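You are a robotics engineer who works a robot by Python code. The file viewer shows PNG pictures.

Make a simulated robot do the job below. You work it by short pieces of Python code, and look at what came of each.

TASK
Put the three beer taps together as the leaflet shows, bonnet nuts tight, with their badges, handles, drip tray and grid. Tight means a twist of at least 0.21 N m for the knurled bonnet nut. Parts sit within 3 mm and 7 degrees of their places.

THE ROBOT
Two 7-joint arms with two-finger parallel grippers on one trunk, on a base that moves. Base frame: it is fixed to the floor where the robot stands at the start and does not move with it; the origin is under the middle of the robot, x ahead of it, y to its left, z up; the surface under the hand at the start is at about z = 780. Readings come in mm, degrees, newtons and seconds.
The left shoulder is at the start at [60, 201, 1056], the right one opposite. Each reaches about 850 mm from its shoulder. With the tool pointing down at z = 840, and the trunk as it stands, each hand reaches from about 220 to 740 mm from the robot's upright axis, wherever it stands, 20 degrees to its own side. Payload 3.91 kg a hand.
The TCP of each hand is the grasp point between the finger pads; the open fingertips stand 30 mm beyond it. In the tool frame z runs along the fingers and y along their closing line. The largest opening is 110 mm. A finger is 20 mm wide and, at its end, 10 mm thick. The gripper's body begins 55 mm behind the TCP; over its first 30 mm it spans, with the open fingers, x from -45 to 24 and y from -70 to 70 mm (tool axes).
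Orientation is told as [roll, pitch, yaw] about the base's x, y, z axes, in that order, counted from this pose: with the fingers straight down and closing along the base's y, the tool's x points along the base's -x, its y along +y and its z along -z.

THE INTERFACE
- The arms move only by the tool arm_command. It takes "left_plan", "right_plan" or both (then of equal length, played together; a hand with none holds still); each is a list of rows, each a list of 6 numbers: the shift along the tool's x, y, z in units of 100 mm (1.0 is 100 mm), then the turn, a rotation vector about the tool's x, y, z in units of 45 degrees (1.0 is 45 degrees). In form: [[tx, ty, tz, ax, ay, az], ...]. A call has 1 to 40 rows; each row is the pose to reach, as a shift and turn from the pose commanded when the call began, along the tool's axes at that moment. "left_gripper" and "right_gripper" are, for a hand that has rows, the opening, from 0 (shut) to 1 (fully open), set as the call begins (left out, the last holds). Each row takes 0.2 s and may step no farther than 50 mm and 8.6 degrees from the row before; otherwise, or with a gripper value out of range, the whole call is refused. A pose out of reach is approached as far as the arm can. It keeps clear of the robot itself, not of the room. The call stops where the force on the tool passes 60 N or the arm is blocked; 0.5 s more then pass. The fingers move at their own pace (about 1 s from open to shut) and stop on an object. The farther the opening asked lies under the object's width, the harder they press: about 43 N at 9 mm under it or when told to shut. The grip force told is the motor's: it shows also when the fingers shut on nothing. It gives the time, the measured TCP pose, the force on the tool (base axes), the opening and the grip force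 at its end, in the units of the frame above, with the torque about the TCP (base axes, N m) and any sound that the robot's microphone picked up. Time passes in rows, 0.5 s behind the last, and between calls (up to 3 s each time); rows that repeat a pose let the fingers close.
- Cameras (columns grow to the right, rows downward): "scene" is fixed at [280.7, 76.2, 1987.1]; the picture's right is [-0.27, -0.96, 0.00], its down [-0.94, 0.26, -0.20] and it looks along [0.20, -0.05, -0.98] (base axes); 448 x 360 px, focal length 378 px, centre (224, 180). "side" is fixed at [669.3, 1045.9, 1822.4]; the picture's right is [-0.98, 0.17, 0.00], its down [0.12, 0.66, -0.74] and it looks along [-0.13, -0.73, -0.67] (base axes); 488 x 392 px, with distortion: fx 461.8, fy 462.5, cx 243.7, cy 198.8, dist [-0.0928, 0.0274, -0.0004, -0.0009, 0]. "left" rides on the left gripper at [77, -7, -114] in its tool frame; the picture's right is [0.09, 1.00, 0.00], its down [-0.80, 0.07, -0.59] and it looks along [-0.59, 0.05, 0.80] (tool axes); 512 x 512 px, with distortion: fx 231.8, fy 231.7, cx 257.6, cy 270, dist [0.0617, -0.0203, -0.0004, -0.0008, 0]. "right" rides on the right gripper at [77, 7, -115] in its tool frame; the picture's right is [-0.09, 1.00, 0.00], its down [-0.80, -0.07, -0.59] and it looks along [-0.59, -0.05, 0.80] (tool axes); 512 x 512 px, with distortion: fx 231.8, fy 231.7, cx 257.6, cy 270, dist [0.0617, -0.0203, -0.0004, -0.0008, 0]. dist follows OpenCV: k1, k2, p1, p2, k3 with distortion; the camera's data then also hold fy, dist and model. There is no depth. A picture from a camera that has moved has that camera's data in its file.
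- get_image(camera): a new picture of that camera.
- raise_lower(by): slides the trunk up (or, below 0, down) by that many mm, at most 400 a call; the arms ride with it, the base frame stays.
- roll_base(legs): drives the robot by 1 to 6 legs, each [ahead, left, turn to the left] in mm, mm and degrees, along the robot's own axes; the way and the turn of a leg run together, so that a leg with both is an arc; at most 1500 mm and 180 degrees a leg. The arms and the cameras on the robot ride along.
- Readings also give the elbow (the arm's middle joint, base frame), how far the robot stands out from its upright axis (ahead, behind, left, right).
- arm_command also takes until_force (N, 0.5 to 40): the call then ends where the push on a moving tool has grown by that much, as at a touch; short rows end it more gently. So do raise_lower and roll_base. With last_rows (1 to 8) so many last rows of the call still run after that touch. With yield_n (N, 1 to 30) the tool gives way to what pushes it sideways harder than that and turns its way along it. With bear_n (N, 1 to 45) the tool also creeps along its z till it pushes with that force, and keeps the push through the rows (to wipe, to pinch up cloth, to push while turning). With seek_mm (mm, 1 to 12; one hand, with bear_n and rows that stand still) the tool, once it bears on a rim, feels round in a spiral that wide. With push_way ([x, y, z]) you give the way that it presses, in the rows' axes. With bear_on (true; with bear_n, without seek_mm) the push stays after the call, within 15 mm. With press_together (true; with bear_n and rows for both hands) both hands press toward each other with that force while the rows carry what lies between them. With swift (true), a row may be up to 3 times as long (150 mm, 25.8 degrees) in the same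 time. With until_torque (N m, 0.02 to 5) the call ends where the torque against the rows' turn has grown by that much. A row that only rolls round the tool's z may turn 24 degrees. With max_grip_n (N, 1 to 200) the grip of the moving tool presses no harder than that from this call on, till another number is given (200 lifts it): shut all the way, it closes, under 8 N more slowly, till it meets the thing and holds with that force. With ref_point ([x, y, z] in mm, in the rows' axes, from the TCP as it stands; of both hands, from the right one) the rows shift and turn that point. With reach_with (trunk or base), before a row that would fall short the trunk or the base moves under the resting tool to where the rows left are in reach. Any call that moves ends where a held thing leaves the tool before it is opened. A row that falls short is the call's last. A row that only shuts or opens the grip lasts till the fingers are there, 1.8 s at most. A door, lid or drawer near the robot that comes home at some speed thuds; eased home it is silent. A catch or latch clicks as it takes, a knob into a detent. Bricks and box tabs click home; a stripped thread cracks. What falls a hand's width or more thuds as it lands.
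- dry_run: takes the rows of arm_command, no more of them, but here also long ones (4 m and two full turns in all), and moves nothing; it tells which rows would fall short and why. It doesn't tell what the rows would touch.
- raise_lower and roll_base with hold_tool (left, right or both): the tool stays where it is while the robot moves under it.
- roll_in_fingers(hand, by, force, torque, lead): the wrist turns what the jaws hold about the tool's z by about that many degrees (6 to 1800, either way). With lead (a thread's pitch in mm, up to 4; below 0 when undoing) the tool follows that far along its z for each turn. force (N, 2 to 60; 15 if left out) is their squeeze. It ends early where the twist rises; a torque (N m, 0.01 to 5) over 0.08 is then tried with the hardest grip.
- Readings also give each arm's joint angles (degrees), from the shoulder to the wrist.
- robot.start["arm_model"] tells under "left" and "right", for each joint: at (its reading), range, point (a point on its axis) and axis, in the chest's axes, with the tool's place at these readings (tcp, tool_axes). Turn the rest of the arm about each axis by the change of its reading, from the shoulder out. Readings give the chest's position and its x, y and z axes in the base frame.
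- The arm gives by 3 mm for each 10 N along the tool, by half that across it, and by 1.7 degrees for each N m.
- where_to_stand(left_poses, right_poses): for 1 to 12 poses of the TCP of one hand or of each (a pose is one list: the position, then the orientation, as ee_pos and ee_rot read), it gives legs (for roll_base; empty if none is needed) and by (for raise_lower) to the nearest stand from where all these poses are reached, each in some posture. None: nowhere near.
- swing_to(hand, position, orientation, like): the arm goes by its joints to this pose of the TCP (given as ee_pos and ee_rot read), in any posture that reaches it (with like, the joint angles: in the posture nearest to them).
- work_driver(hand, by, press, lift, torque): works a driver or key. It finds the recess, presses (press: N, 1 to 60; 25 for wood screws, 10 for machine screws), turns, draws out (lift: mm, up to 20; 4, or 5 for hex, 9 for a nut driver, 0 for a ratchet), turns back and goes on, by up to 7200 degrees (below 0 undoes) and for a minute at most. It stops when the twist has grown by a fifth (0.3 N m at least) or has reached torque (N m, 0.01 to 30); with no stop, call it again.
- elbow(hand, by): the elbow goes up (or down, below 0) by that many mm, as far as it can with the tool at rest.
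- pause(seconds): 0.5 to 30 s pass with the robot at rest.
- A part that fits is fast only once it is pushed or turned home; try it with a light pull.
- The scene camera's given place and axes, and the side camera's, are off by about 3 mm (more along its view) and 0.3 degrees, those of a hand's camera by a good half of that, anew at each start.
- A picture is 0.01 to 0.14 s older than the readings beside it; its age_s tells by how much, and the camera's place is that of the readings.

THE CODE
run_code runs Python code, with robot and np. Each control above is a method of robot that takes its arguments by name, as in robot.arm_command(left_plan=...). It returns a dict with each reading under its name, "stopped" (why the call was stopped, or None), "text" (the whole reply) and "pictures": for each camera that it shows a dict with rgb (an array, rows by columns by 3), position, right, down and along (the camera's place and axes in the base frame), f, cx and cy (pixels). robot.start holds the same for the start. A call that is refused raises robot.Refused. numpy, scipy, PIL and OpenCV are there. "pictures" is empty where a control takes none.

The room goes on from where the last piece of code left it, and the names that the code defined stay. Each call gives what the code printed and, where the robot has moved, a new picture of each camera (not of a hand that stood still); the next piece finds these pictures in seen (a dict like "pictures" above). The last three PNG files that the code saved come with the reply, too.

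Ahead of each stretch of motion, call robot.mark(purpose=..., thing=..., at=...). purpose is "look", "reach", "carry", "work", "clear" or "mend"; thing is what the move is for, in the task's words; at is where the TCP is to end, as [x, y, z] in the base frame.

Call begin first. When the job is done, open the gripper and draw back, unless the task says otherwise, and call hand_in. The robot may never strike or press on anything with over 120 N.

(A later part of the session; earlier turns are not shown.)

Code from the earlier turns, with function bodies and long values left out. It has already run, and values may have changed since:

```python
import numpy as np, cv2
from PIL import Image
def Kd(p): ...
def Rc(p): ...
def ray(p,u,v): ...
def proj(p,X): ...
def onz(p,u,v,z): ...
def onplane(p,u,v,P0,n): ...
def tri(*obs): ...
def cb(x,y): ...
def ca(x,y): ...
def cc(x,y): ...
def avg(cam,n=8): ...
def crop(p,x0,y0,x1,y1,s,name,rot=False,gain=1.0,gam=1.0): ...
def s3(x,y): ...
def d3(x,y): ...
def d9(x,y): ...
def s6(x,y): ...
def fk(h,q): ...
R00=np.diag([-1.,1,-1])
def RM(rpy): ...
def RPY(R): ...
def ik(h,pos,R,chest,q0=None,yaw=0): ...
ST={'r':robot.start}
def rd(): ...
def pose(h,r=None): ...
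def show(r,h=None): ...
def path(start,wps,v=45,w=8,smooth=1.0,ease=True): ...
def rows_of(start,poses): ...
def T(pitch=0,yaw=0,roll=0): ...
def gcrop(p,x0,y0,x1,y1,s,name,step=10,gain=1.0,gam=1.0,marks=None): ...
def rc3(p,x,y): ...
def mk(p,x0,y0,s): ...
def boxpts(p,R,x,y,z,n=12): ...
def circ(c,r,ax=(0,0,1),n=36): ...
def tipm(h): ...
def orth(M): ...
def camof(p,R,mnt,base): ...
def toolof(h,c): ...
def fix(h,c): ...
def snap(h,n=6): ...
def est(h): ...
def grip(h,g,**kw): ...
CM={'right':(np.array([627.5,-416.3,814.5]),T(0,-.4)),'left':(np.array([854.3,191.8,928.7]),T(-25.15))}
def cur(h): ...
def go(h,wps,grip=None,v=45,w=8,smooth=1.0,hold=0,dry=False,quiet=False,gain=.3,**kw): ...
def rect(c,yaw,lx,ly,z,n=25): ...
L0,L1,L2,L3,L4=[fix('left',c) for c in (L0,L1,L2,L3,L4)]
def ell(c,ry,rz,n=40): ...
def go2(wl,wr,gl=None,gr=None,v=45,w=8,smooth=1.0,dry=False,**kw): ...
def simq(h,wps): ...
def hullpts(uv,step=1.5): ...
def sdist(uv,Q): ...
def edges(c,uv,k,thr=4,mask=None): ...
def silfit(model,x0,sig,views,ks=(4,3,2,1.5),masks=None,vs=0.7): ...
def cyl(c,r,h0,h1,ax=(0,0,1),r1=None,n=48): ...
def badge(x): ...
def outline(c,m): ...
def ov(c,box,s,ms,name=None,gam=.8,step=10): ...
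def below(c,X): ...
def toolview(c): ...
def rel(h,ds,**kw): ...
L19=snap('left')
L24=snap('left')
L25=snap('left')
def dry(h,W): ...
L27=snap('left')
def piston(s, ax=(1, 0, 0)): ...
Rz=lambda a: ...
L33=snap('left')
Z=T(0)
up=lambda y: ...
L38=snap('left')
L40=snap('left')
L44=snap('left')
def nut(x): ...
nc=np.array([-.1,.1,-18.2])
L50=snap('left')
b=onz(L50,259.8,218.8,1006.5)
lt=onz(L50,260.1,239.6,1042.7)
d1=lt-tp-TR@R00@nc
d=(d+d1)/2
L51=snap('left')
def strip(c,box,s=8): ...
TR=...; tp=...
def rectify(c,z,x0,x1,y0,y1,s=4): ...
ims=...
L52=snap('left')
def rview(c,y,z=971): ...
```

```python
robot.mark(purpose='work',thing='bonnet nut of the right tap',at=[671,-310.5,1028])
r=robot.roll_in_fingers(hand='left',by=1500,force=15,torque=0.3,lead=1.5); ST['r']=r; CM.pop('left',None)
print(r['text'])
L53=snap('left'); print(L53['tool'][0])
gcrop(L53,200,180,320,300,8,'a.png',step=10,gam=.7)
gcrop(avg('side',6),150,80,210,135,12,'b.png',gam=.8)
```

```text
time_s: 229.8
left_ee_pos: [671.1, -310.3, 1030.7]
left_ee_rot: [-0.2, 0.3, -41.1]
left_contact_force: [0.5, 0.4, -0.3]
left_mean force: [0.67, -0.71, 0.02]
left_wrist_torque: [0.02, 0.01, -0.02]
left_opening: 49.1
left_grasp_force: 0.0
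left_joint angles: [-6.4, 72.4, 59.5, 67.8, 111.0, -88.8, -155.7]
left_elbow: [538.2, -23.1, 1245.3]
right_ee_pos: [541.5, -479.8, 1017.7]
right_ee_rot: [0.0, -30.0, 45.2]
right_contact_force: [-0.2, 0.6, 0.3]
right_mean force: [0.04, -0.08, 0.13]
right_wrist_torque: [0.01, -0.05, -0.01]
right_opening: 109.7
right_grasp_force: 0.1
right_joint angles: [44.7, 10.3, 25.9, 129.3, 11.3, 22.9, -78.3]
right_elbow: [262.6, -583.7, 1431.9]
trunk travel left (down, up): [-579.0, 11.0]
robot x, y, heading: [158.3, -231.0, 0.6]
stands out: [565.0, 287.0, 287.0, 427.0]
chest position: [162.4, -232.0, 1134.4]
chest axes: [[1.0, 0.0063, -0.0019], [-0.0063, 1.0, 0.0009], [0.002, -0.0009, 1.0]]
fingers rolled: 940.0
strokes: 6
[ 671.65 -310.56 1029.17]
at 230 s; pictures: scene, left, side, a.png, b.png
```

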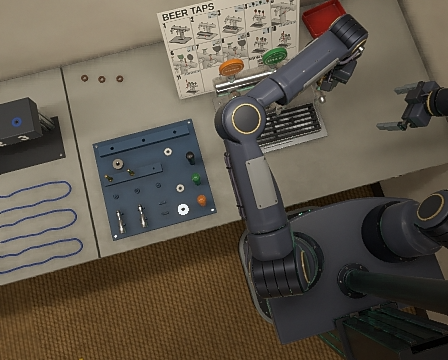

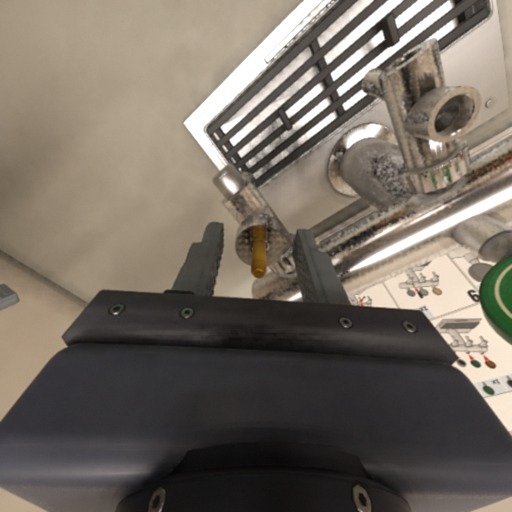

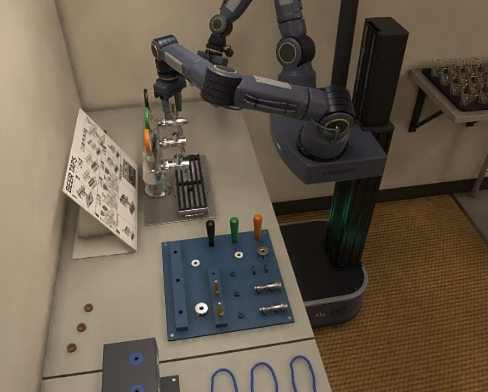

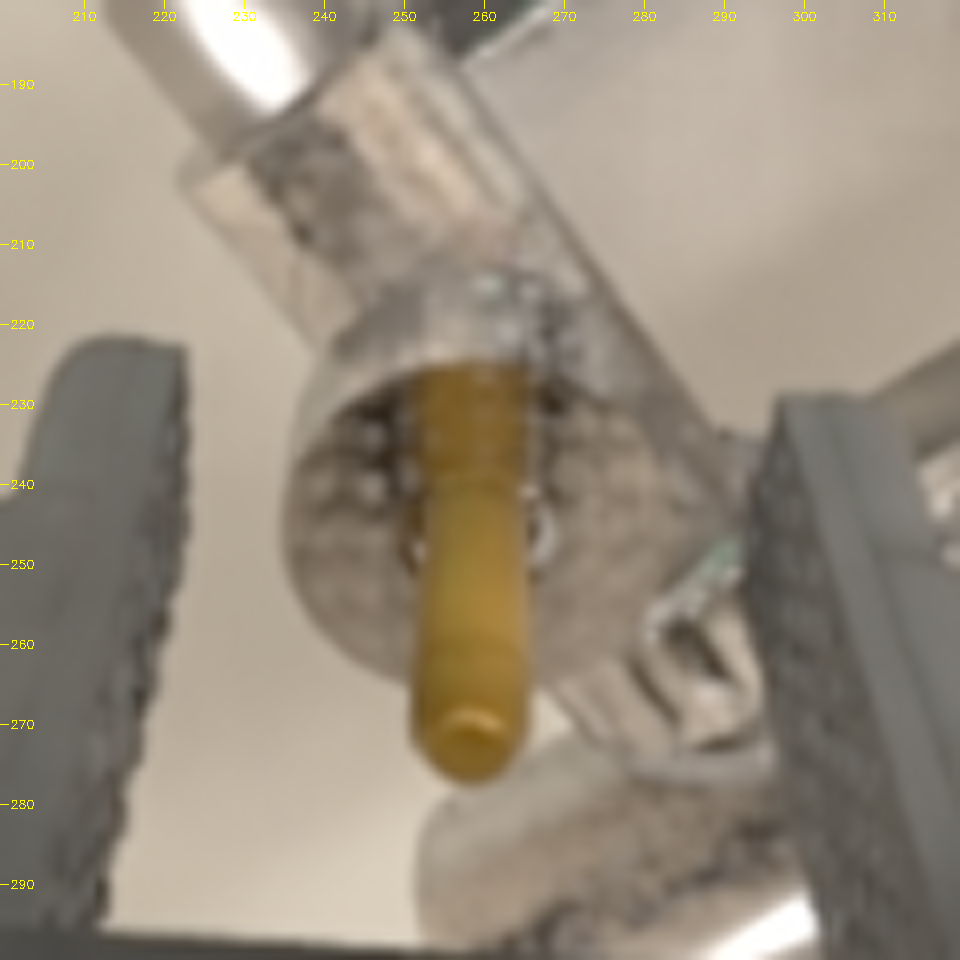

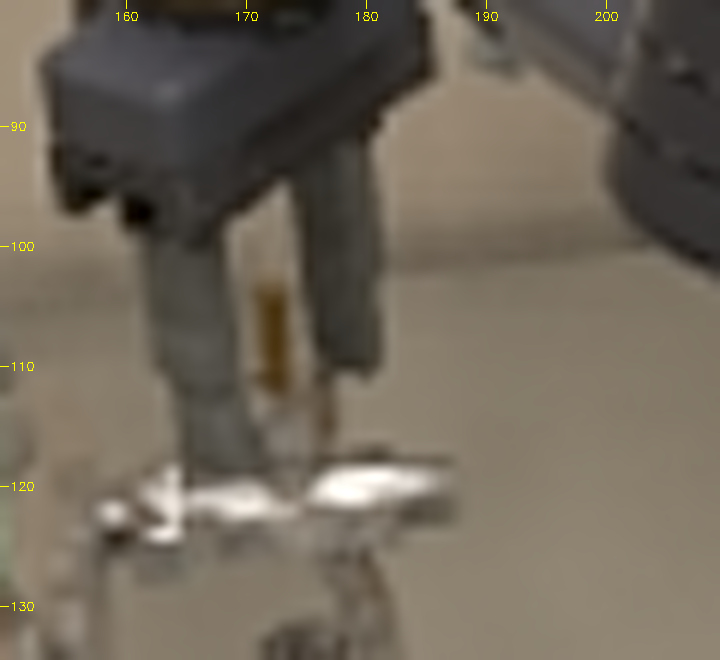

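```python
print({k:v for k,v in r.items() if k not in('pictures','text') and not k.startswith(('left_','right_'))})
t=toolview(L53)
x,o,e=silfit(nut,[0,0,-18.5,16.67,15.8],[2,2,3,.05,.2],[t],ks=(3,2,1.5),masks=[lambda Q:(Q[:,1]>235)&(Q[:,0]<250)],vs=.01); print(x,e)
print('near rim',[onz(t,259,224.4,z) for z in (-17,-18.2,-19.5)], 'lever top',onz(t,258.5,273,1042.7-1030))
a=gcrop(L52,225,200,295,290,9,None,step=5,gam=.7); b=gcrop(L53,225,200,295,290,9,None,step=5,gam=.7); Image.fromarray(np.hstack([a,b])).save('a.png')
```

```text
{'stopped': None, 'time_s': 229.8, 'trunk travel left (down, up)': [-579.0, 11.0], 'robot x, y, heading': [158.3, -231.0, 0.6], 'stands out': [565.0, 287.0, 287.0, 427.0], 'chest position': [162.4, -232.0, 1134.4], 'chest axes': [[1.0, 0.0063, -0.0019], [-0.0063, 1.0, 0.0009], [0.002, -0.0009, 1.0]], 'fingers rolled': 940.0, 'strokes': 6}
[  0.08   0.69 -18.68  16.67  15.8 ] 0.015649950446828598
near rim [array([-16.71,  -1.27, -17.  ]), array([-16.15,  -1.21, -18.2 ]), array([-15.54,  -1.15, -19.5 ])] lever top [-1.63 -0.36 12.7 ]
at 230 s; pictures: a.png
```

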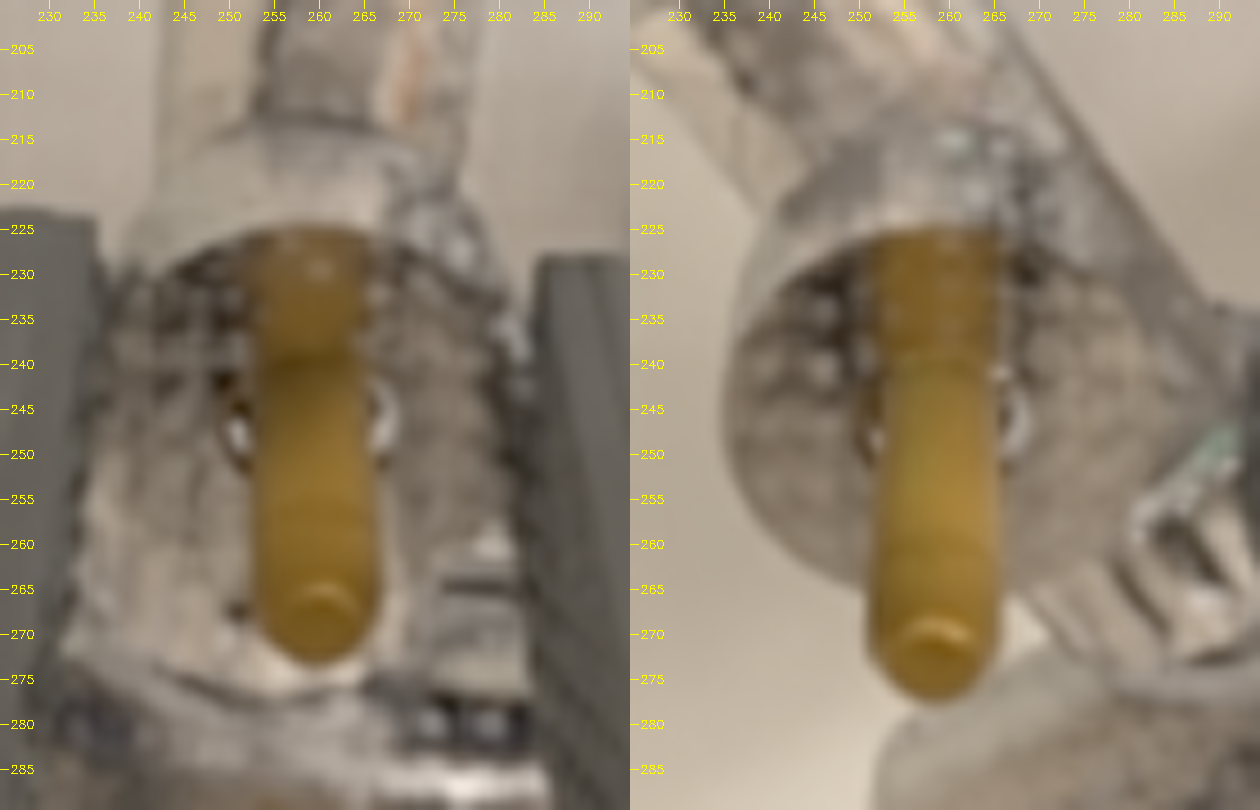

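```python
r=robot.roll_in_fingers(hand='left',by=900,force=15,torque=0.3,lead=1.5); ST['r']=r
print({k:v for k,v in r.items() if k not in('pictures','text') and not k.startswith(('right_','chest','stands'))})
L54=snap('left'); print(L54['tool'][0])
gcrop(L54,200,180,320,300,8,'a.png',step=10,gam=.7)
gcrop(avg('side',6),150,80,210,135,12,'b.png',gam=.8)
```

```text
{'stopped': 'the twist at the wrist rose to the torque asked for', 'time_s': 291.6, 'left_ee_pos': [669.5, -309.9, 1028.8], 'left_ee_rot': [0.1, 0.0, 66.4], 'left_contact_force': [-0.3, -0.2, 0.5], 'left_mean force': [0.09, -0.23, -0.23], 'left_wrist_torque': [-0.02, 0.0, -0.01], 'left_opening': 49.1, 'left_grasp_force': 0.0, 'left_joint angles': [-9.9, 67.5, 48.9, 68.2, 120.0, -82.7, -50.9], 'left_elbow': [528.6, -33.9, 1275.9], 'trunk travel left (down, up)': [-579.0, 11.0], 'robot x, y, heading': [158.3, -231.0, 0.6], 'fingers rolled': 611.0, 'strokes': 6}
[ 670.44 -309.6  1029.68]
at 292 s; pictures: scene, left, side, a.png, b.png
```

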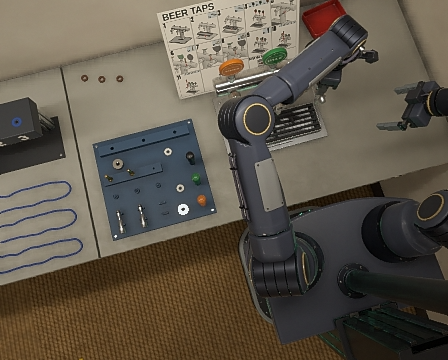

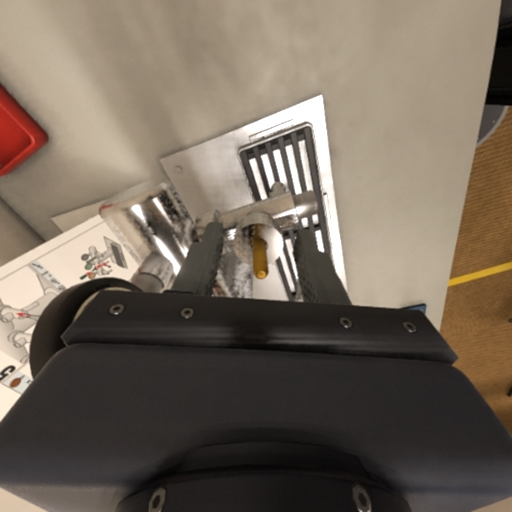

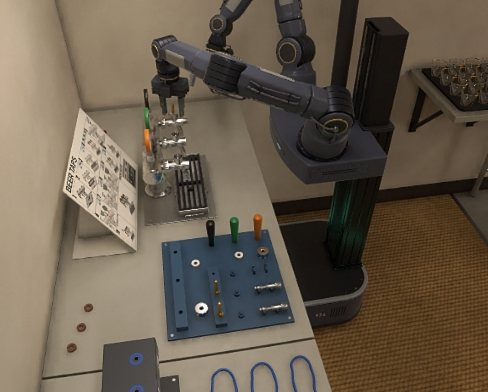

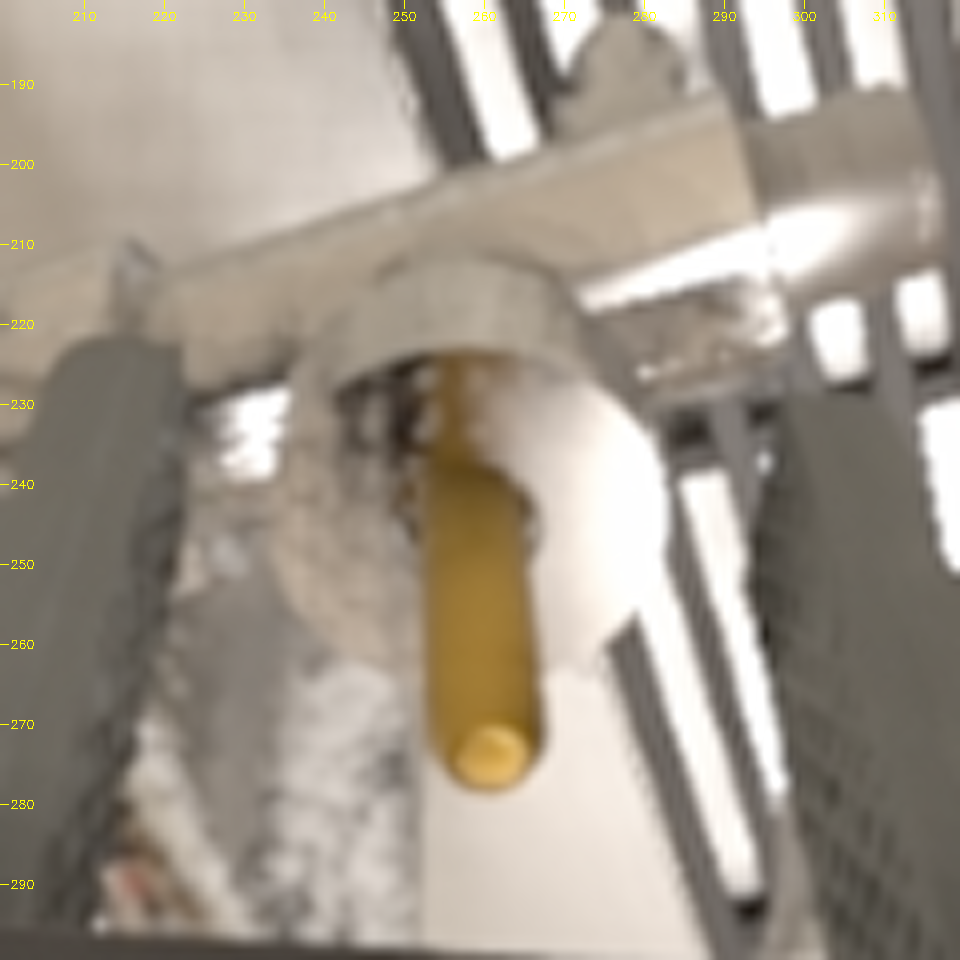

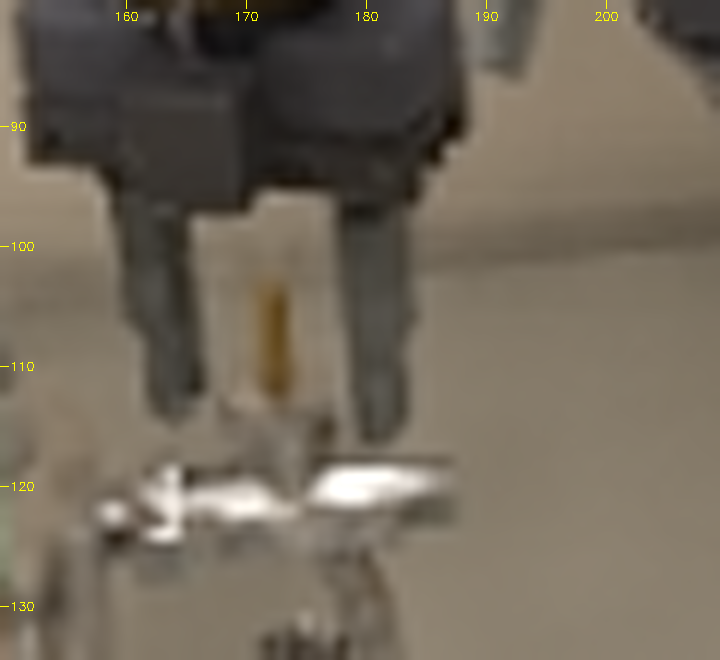

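```python
def handle(x): # x,y,zbot,ztop,rb,rt
    c=[x[0],x[1],0]; return np.vstack([circ([x[0],x[1],x[2]],x[4]),circ([x[0],x[1],x[3]-6],x[5]),circ([x[0],x[1],x[3]-2.5],x[5]-1.5),circ([x[0],x[1],x[3]],x[5]-5.5)])
V=[L33,L24,L25,L19,L40]
xh,o,e=silfit(handle,[601,99.5,787,884,8.5,12.5],[2,2,2,4,1,1],V,ks=(6,4,3,2,1.5)); print(xh,o,e)
a=ov(L33,(0,20,160,260),4,[handle(xh),handle(xh+[-70,0,0,0,0,0])]); b=ov(L27,(30,170,190,320),4,[handle(xh+[-140,0,0,0,0,0]),handle(xh+[-70,0,0,0,0,0])]); c_=ov(L40,(160,120,320,250),4,[handle(xh)])
Image.fromarray(np.hstack([a,np.pad(b,((0,360),(0,0),(0,0))),np.pad(c_,((0,440),(0,0),(0,0)))])).save('a.png')
crop(L3,140,70,225,165,12,'b.png',rot=True); crop(L3,275,0,365,85,12,'c.png',rot=True)
```

```text
[601.83  99.71 787.1  883.45   8.61  13.02] [[ 0.19  0.71 -0.16]
 [-0.36  0.56  0.23]
 [ 0.8  -0.33 -0.4 ]
 [-0.69 -0.46 -0.22]
 [ 0.19 -0.13  1.46]] 0.252675430120064
at 292 s; pictures: a.png, b.png, c.png
```

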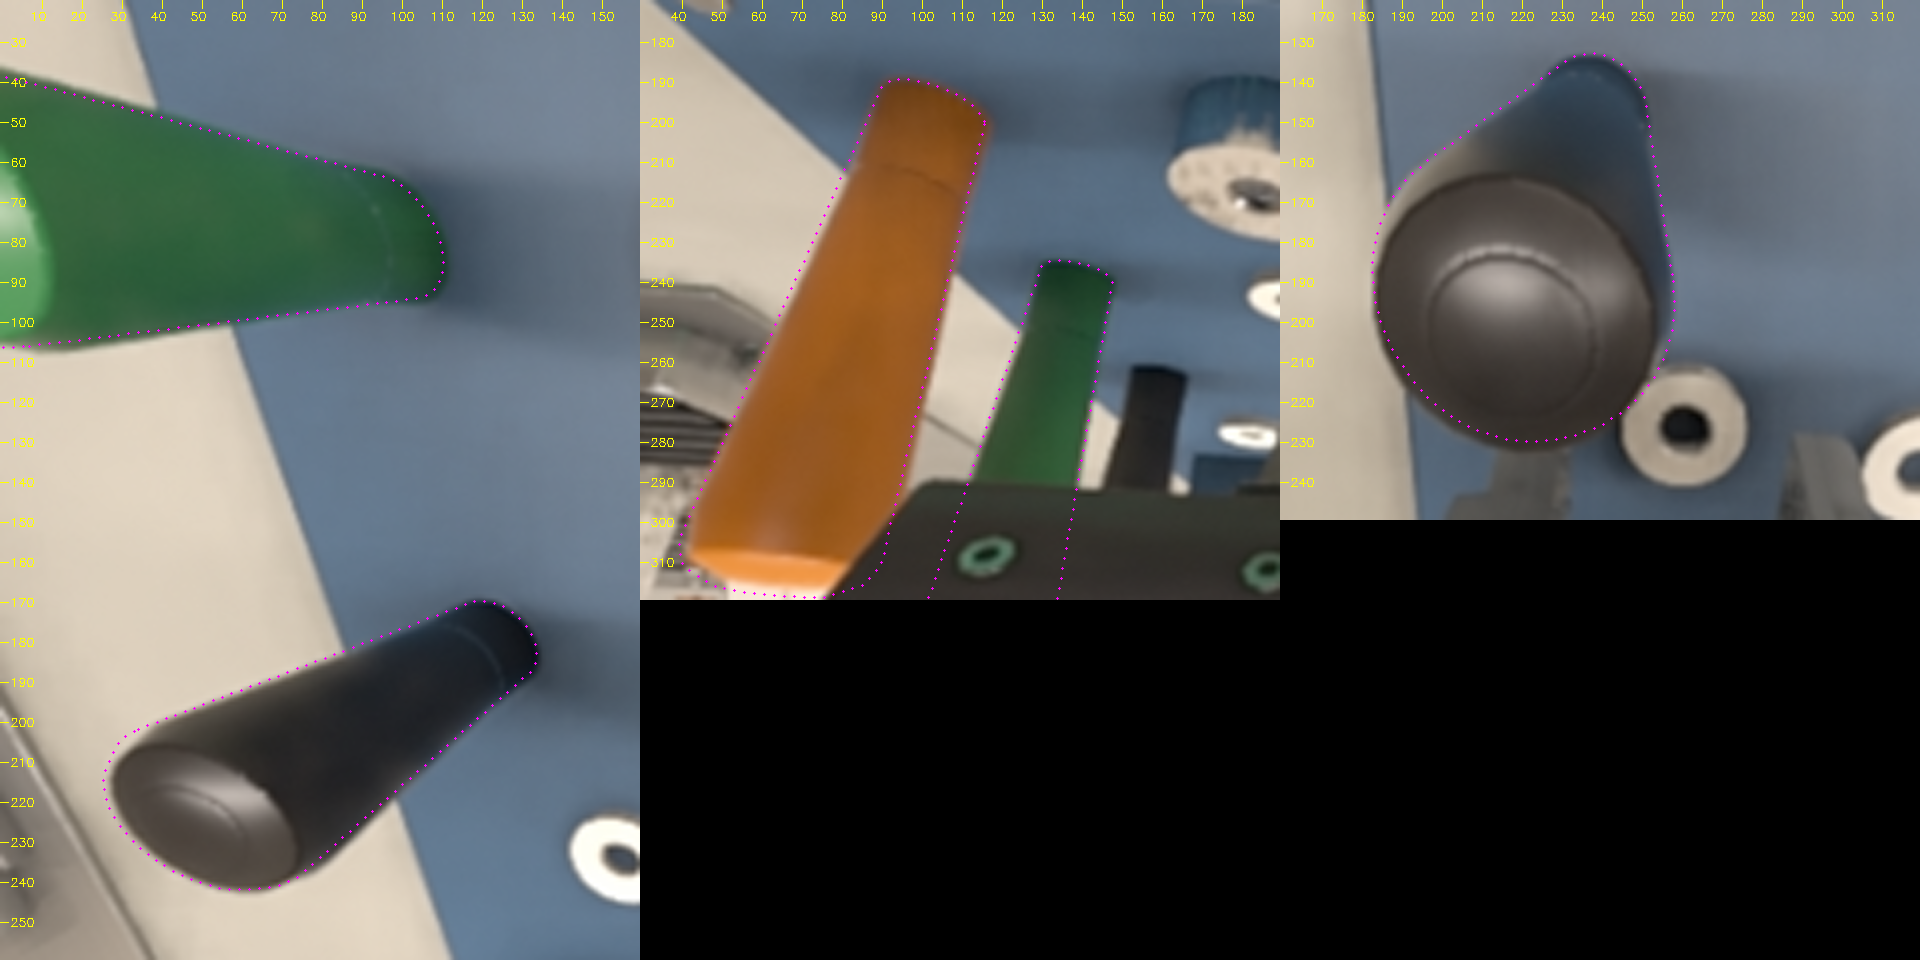

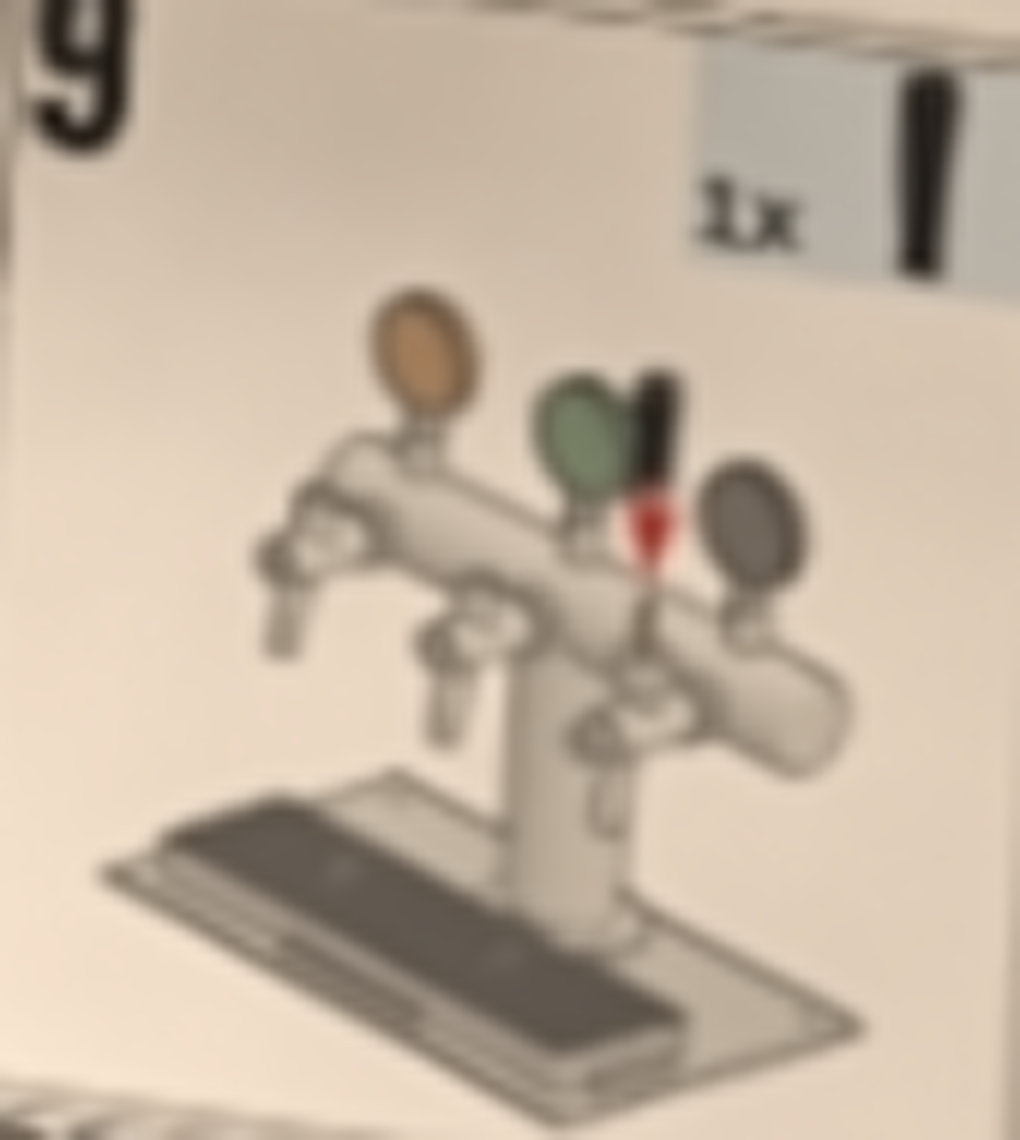

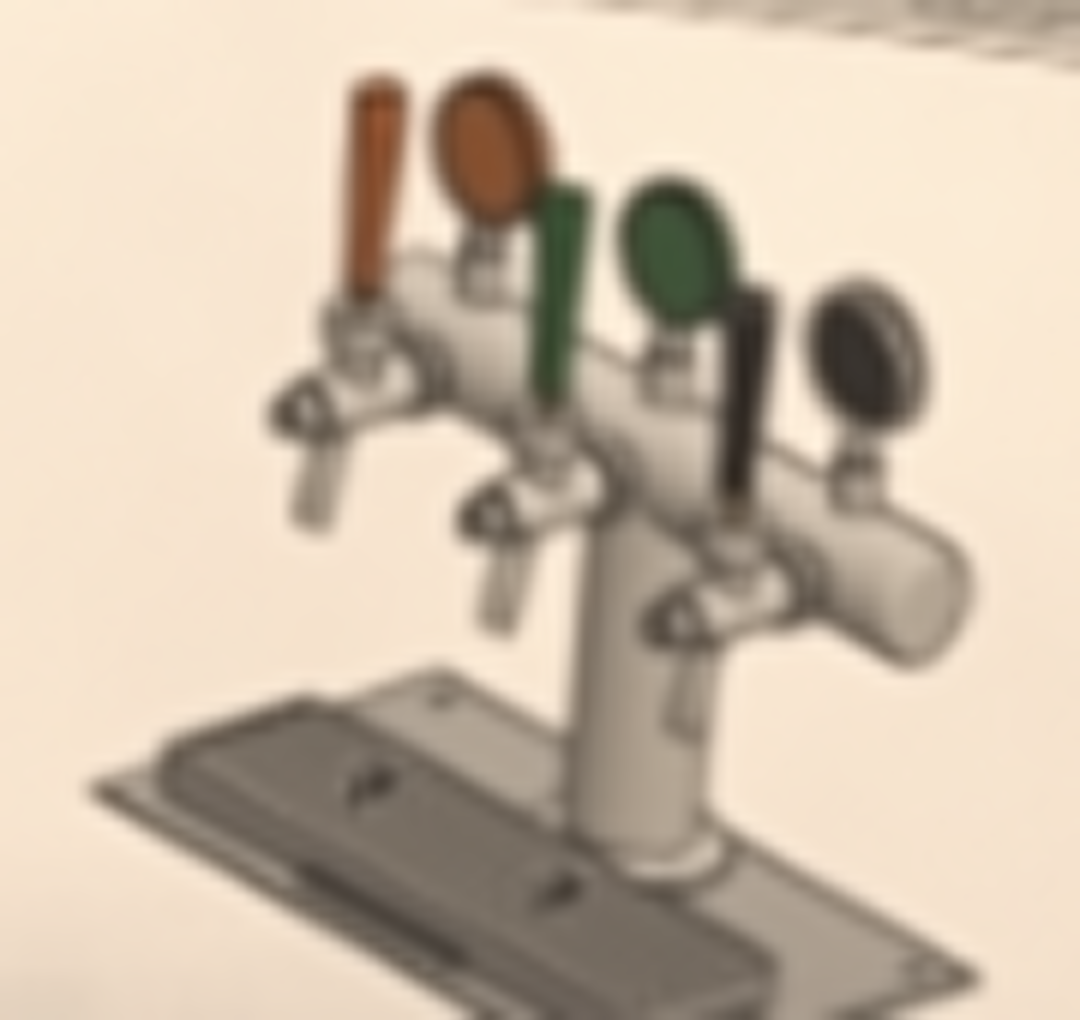

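```python
robot.mark(purpose='clear',thing='bonnet nut',at=[670,-310,1095])
CM['left']=est('left'); p,R=CM['left']
go('left',[(p+[0,0,20],T(0,60),20),(p+[0,0,66],T(0,0),20)],quiet=True,w=8.3)
L55=snap('left')
robot.mark(purpose='reach',thing='black handle',at=[601.8,99.7,862])
go('left',[([635,-100,1100],Z),([603,80,1000],Z),([602.5,101.5,950],Z),([602.5,101.5,922],Z,25)],grip=.38)
print(rd()['left_joint angles'],rd()['left_elbow'])
L56=snap('left'); print(L56['tool'][0])
def handle(x): return np.vstack([circ([x[0],x[1],x[2]],x[4]),circ([x[0]+x[6],x[1]+x[7],x[3]-4.5],x[5]),circ([x[0]+x[6],x[1]+x[7],x[3]-1.5],x[5]-3),circ([x[0]+x[6],x[1]+x[7],x[3]],x[5]-6)])
xh,o,e=silfit(handle,[601.8,99.7,787,882,9,12.3,0,0],[2,2,.3,1,.3,.3,.3,.3],[L56],ks=(5,4,3,2,1.5),vs=.01); print(xh,e,xh[:2]-L56['tool'][0][:2])
gcrop(L55,225,170,295,275,10,'a.png',step=5)
ov(L56,(215,170,305,290),9,[handle(xh)],'b.png')
```

```text
left pos [604.6, 101.3, 922.3] rot [-0.3, 0.0, 0.0] F [-0.4, 0.7, 0.0] T [0.03, 0.0, 0.0] open 42.3 grip 0.0
  t 297.6 stopped None ["left joints allow a turn about the tool's z of: [20.0, -350.0]"]
  est-cmd [ 1.71 -0.26 -0.09] [-0.22  0.02 -0.05]
[58.8, 54.1, 61.0, 103.0, 104.9, -68.8, -147.0] [359.9, 258.9, 1239.0]
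[603.82 101.18 921.52]
[600.8  100.6  786.99 882.22   8.98  12.37   0.01   0.21] 0.2417024621486945 [-3.02 -0.58]
at 298 s; pictures: scene, left, side, a.png, b.png
```

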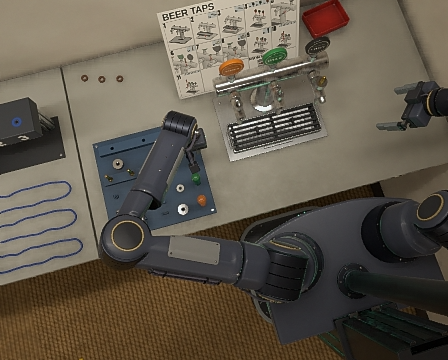

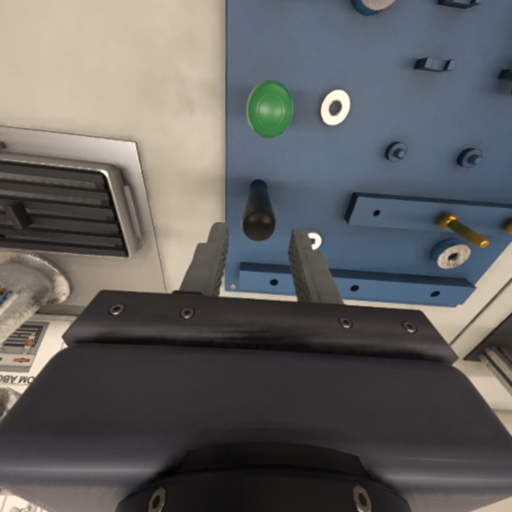

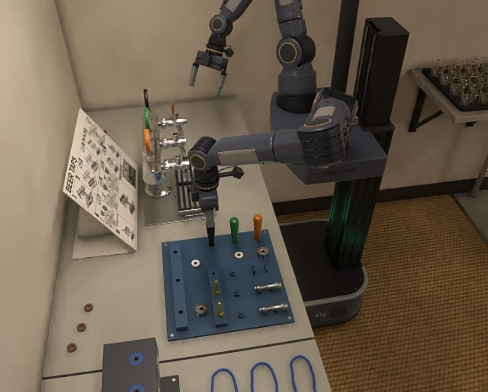

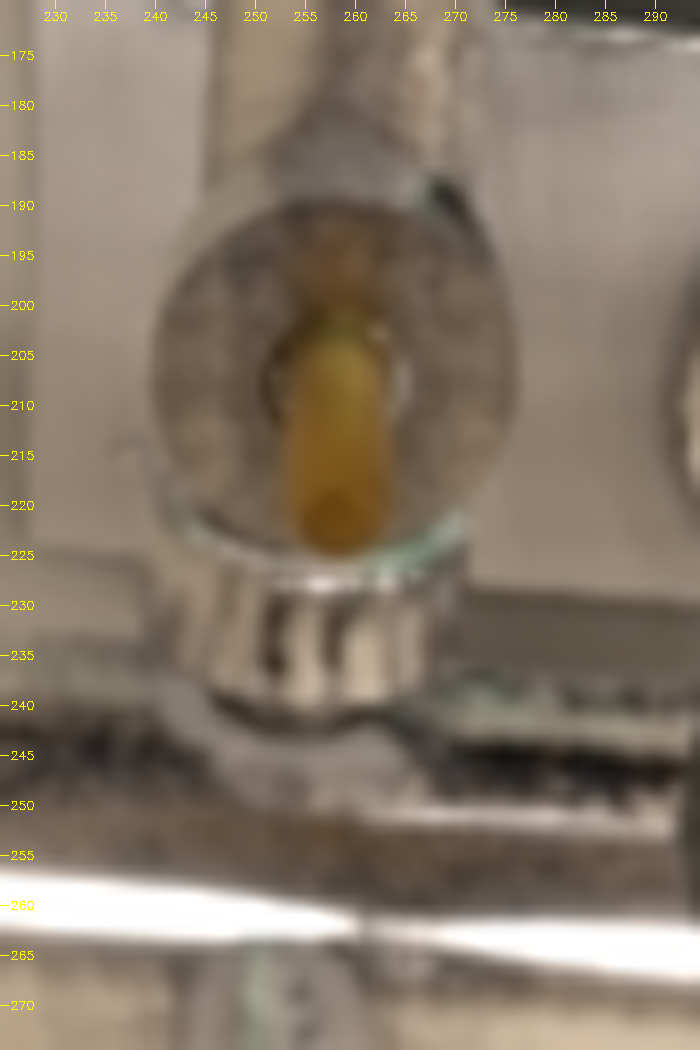

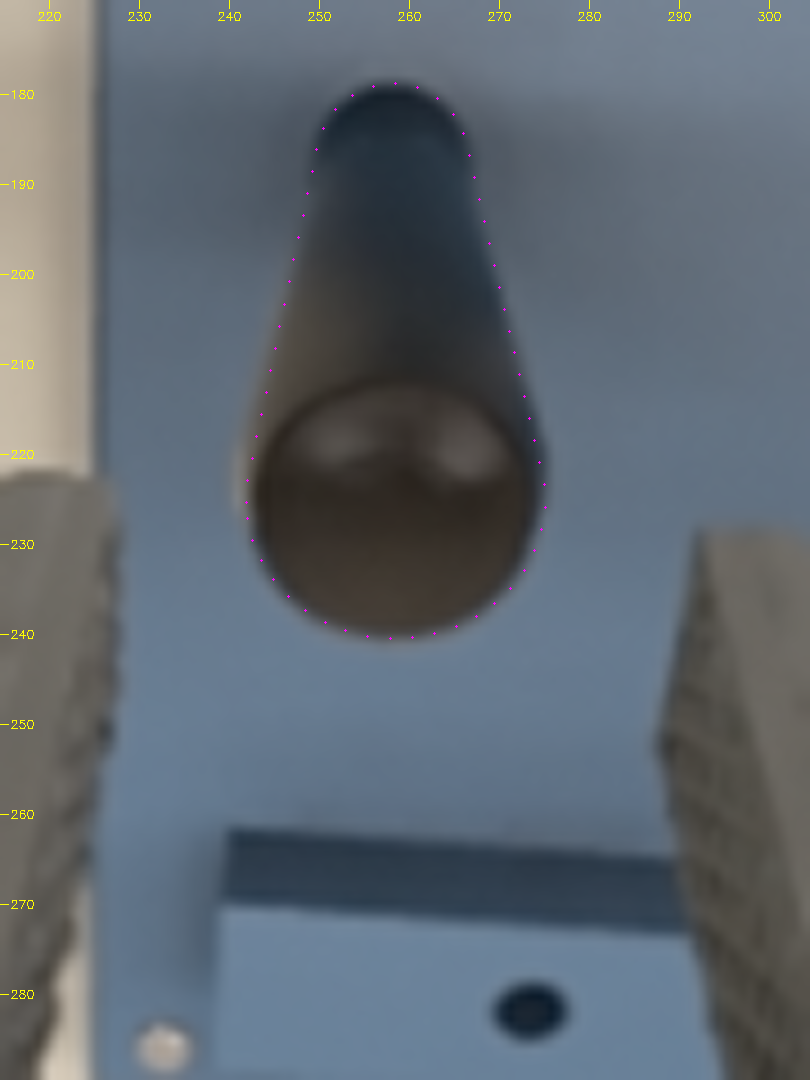

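```python
print(est('left'))
c=snap('left')
from PIL import Image
Image.fromarray(np.clip(c['rgb'],0,255).astype(np.uint8)).resize((1024,1024)).save('a.png')
```

```text
(array([604.21, 101.24, 921.91]), array([[-1.,  0., -0.],
       [ 0.,  1., -0.],
       [ 0., -0., -1.]]))
at 298 s; pictures: a.png
```

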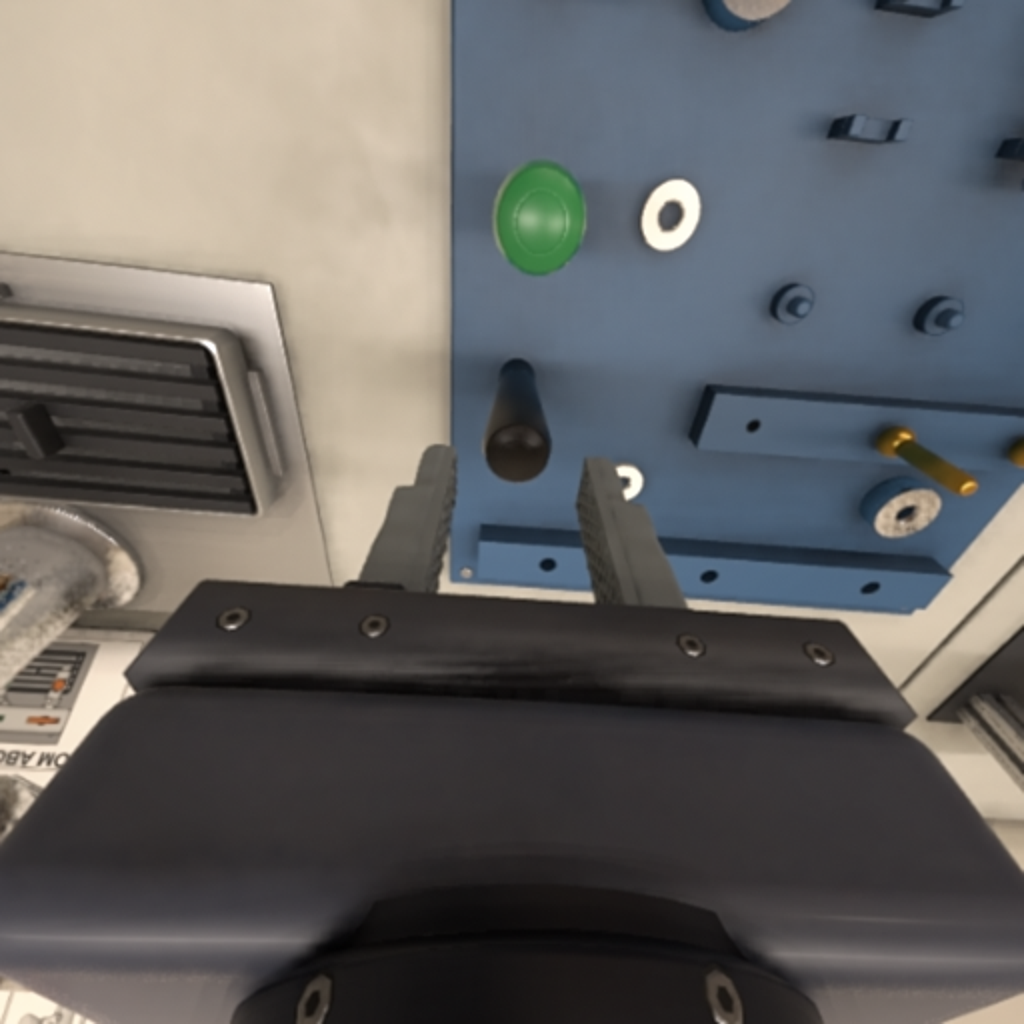

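```python
robot.mark(purpose='reach',thing='black handle',at=[601.3,100.5,862])
r=rel('left',[(-2.3,-0.5,-12,30),(-2.3,-0.5,-60,25)],until_force=8)
c=snap('left'); print(c['tool'][0])
gcrop(c,180,140,340,320,6,'a.png',gam=0.7)
```

```text
left pos [602.4, 100.5, 862.6] rot [-0.3, 0.0, 0.0] F [0.5, 0.5, -0.4] T [0.01, 0.0, 0.0] open 42.3 grip 0.1
  t 300.5 stopped None ["left joints allow a turn about the tool's z of: [20.0, -350.0]"]
  est-cmd [ 1.12 -0.42  0.27] [ 0.02 -0.01  0.03]
[603.66 100.14 861.76]
at 301 s; pictures: scene, left, side, a.png
```

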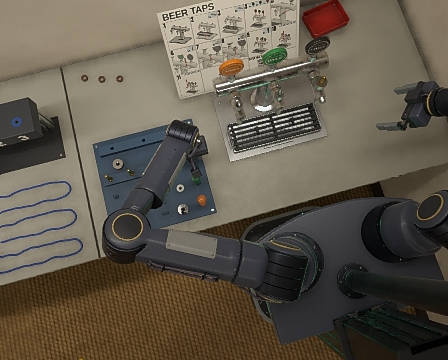

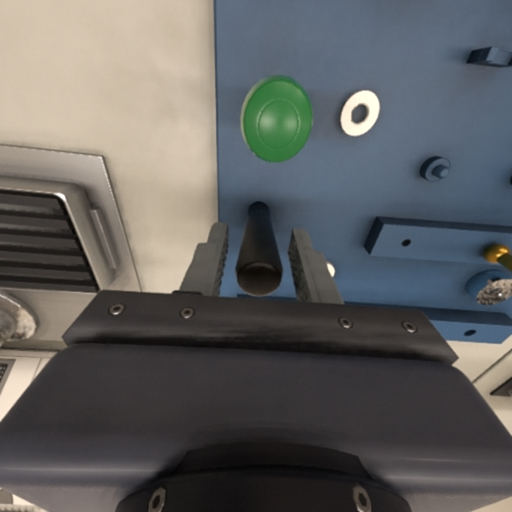

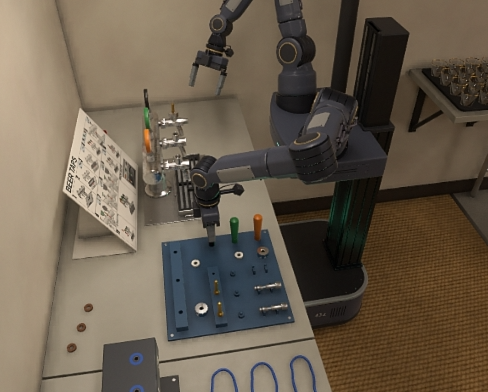

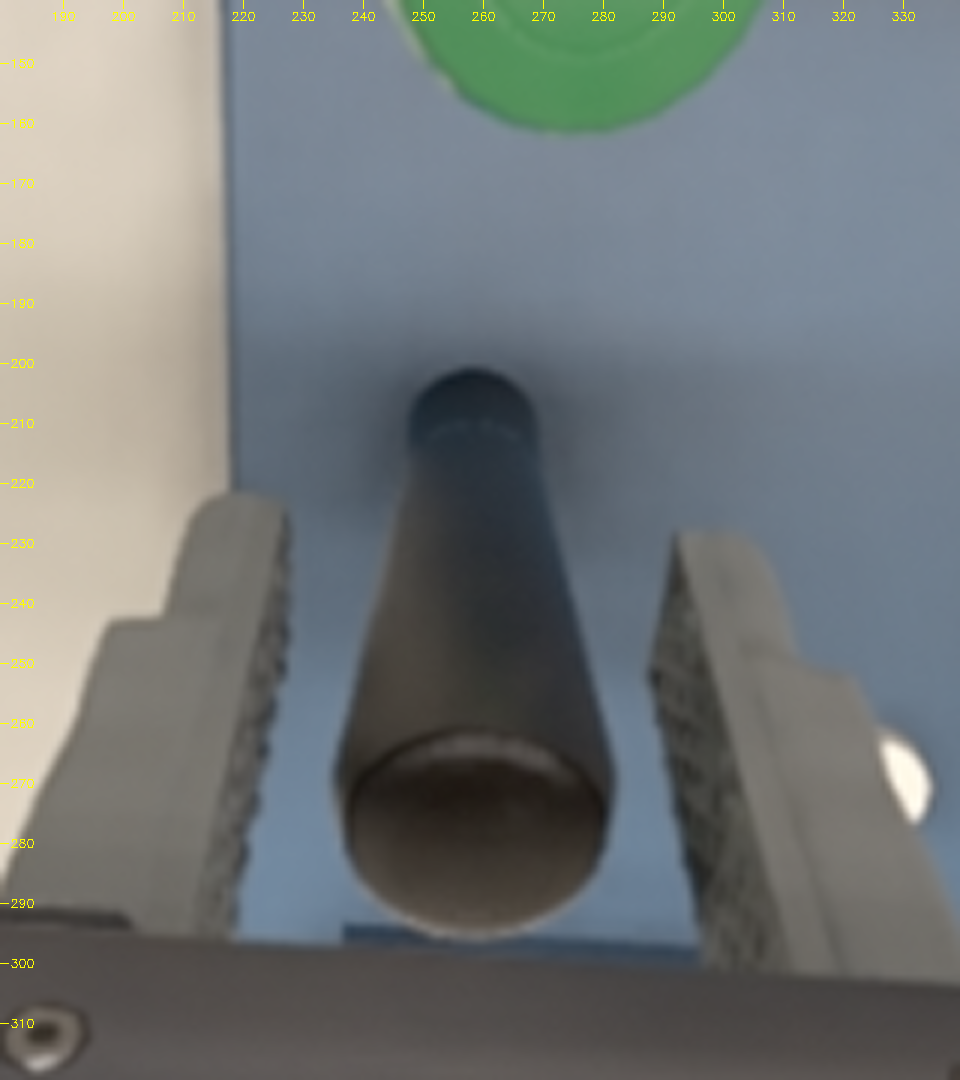

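```python
tv=toolview(c)
print(onz(tv,258.2,209.5,-75), onz(tv,258.6,278,19))
print(proj(tv,np.array([[0,0,-75.],[0,0,19.],[0,0,0]])))
```

```text
[ -3.05  -0.37 -75.  ] [-3.08 -0.46 19.  ]
[[258.32 212.96]
 [258.95 282.55]
 [258.77 262.46]]
at 301 s; pictures: none, as the robot has not moved
```

```python
r=rel('left',[(-2.4,-0.3,0)],quiet=True)
r=grip('left',0.0,max_grip_n=45)
c=snap('left'); print(c['tool'][0]); tv=toolview(c)
gcrop(c,180,140,340,320,6,'a.png',gam=0.7)
x,off,res=silfit(handle,[0,0,-75,20,9,12.3,0,0],[3,3,1,1,.3,.3,2,2],[tv]); print(x,off,res)
```

```text
left pos [599.9, 100.3, 861.8] rot [-0.3, 0.1, 0.0] F [0.2, 0.1, -0.6] T [-0.02, 0.0, -0.04] open 24.8 grip 43.2
  t 302.4 stopped None ["left joints allow a turn about the tool's z of: [20.0, -350.0]"]
[600.94  98.48 862.57]
[  1.92   0.62 -75.02  20.3    8.33  13.33  -0.09  -0.05] [[0.08 0.03 0.13]] 0.4645789582096995
at 302 s; pictures: scene, left, side, a.png
```

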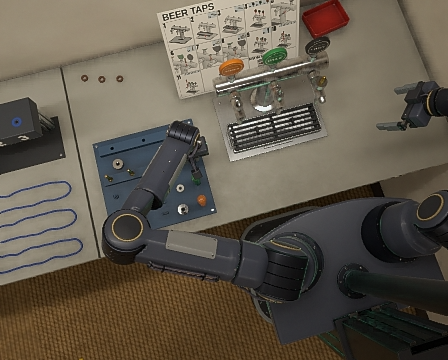

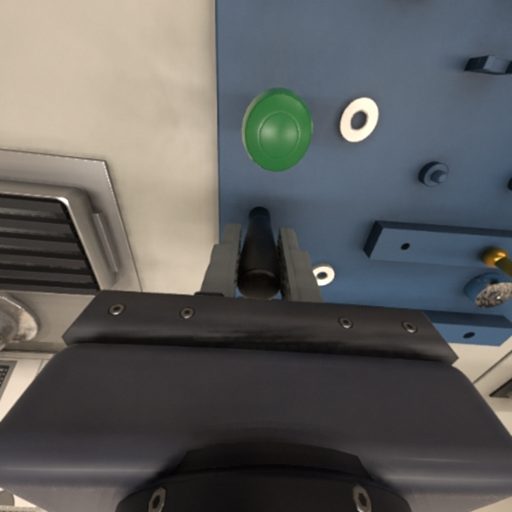

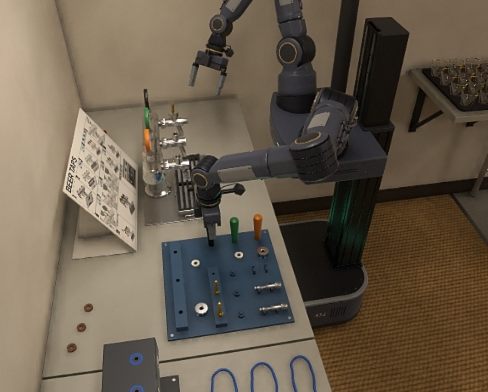

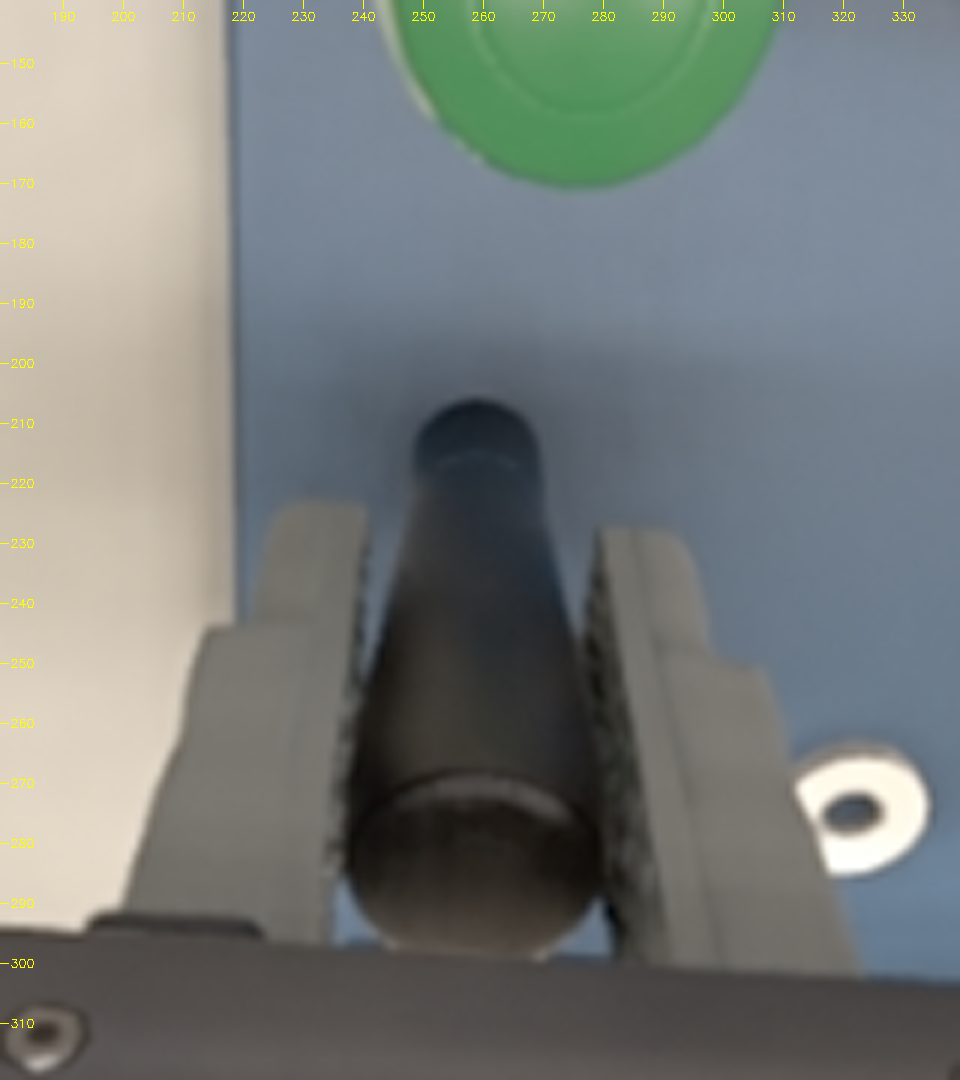

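```python
H_black=c
CM['left']=est('left'); p0=CM['left'][0]
W=[(p0+[0,0,12],Z,12),(p0+[0,0,45],Z,25),(np.array([612,60,1020.]),Z),(np.array([640,-60,1135.]),Z),(np.array([665,-240,1165.]),Z),(np.array([669,-309,1160.]),Z,25)]
r=go('left',W,dry=True)
```

```text
17 every row is in reach
at 302 s; pictures: scene, side
```

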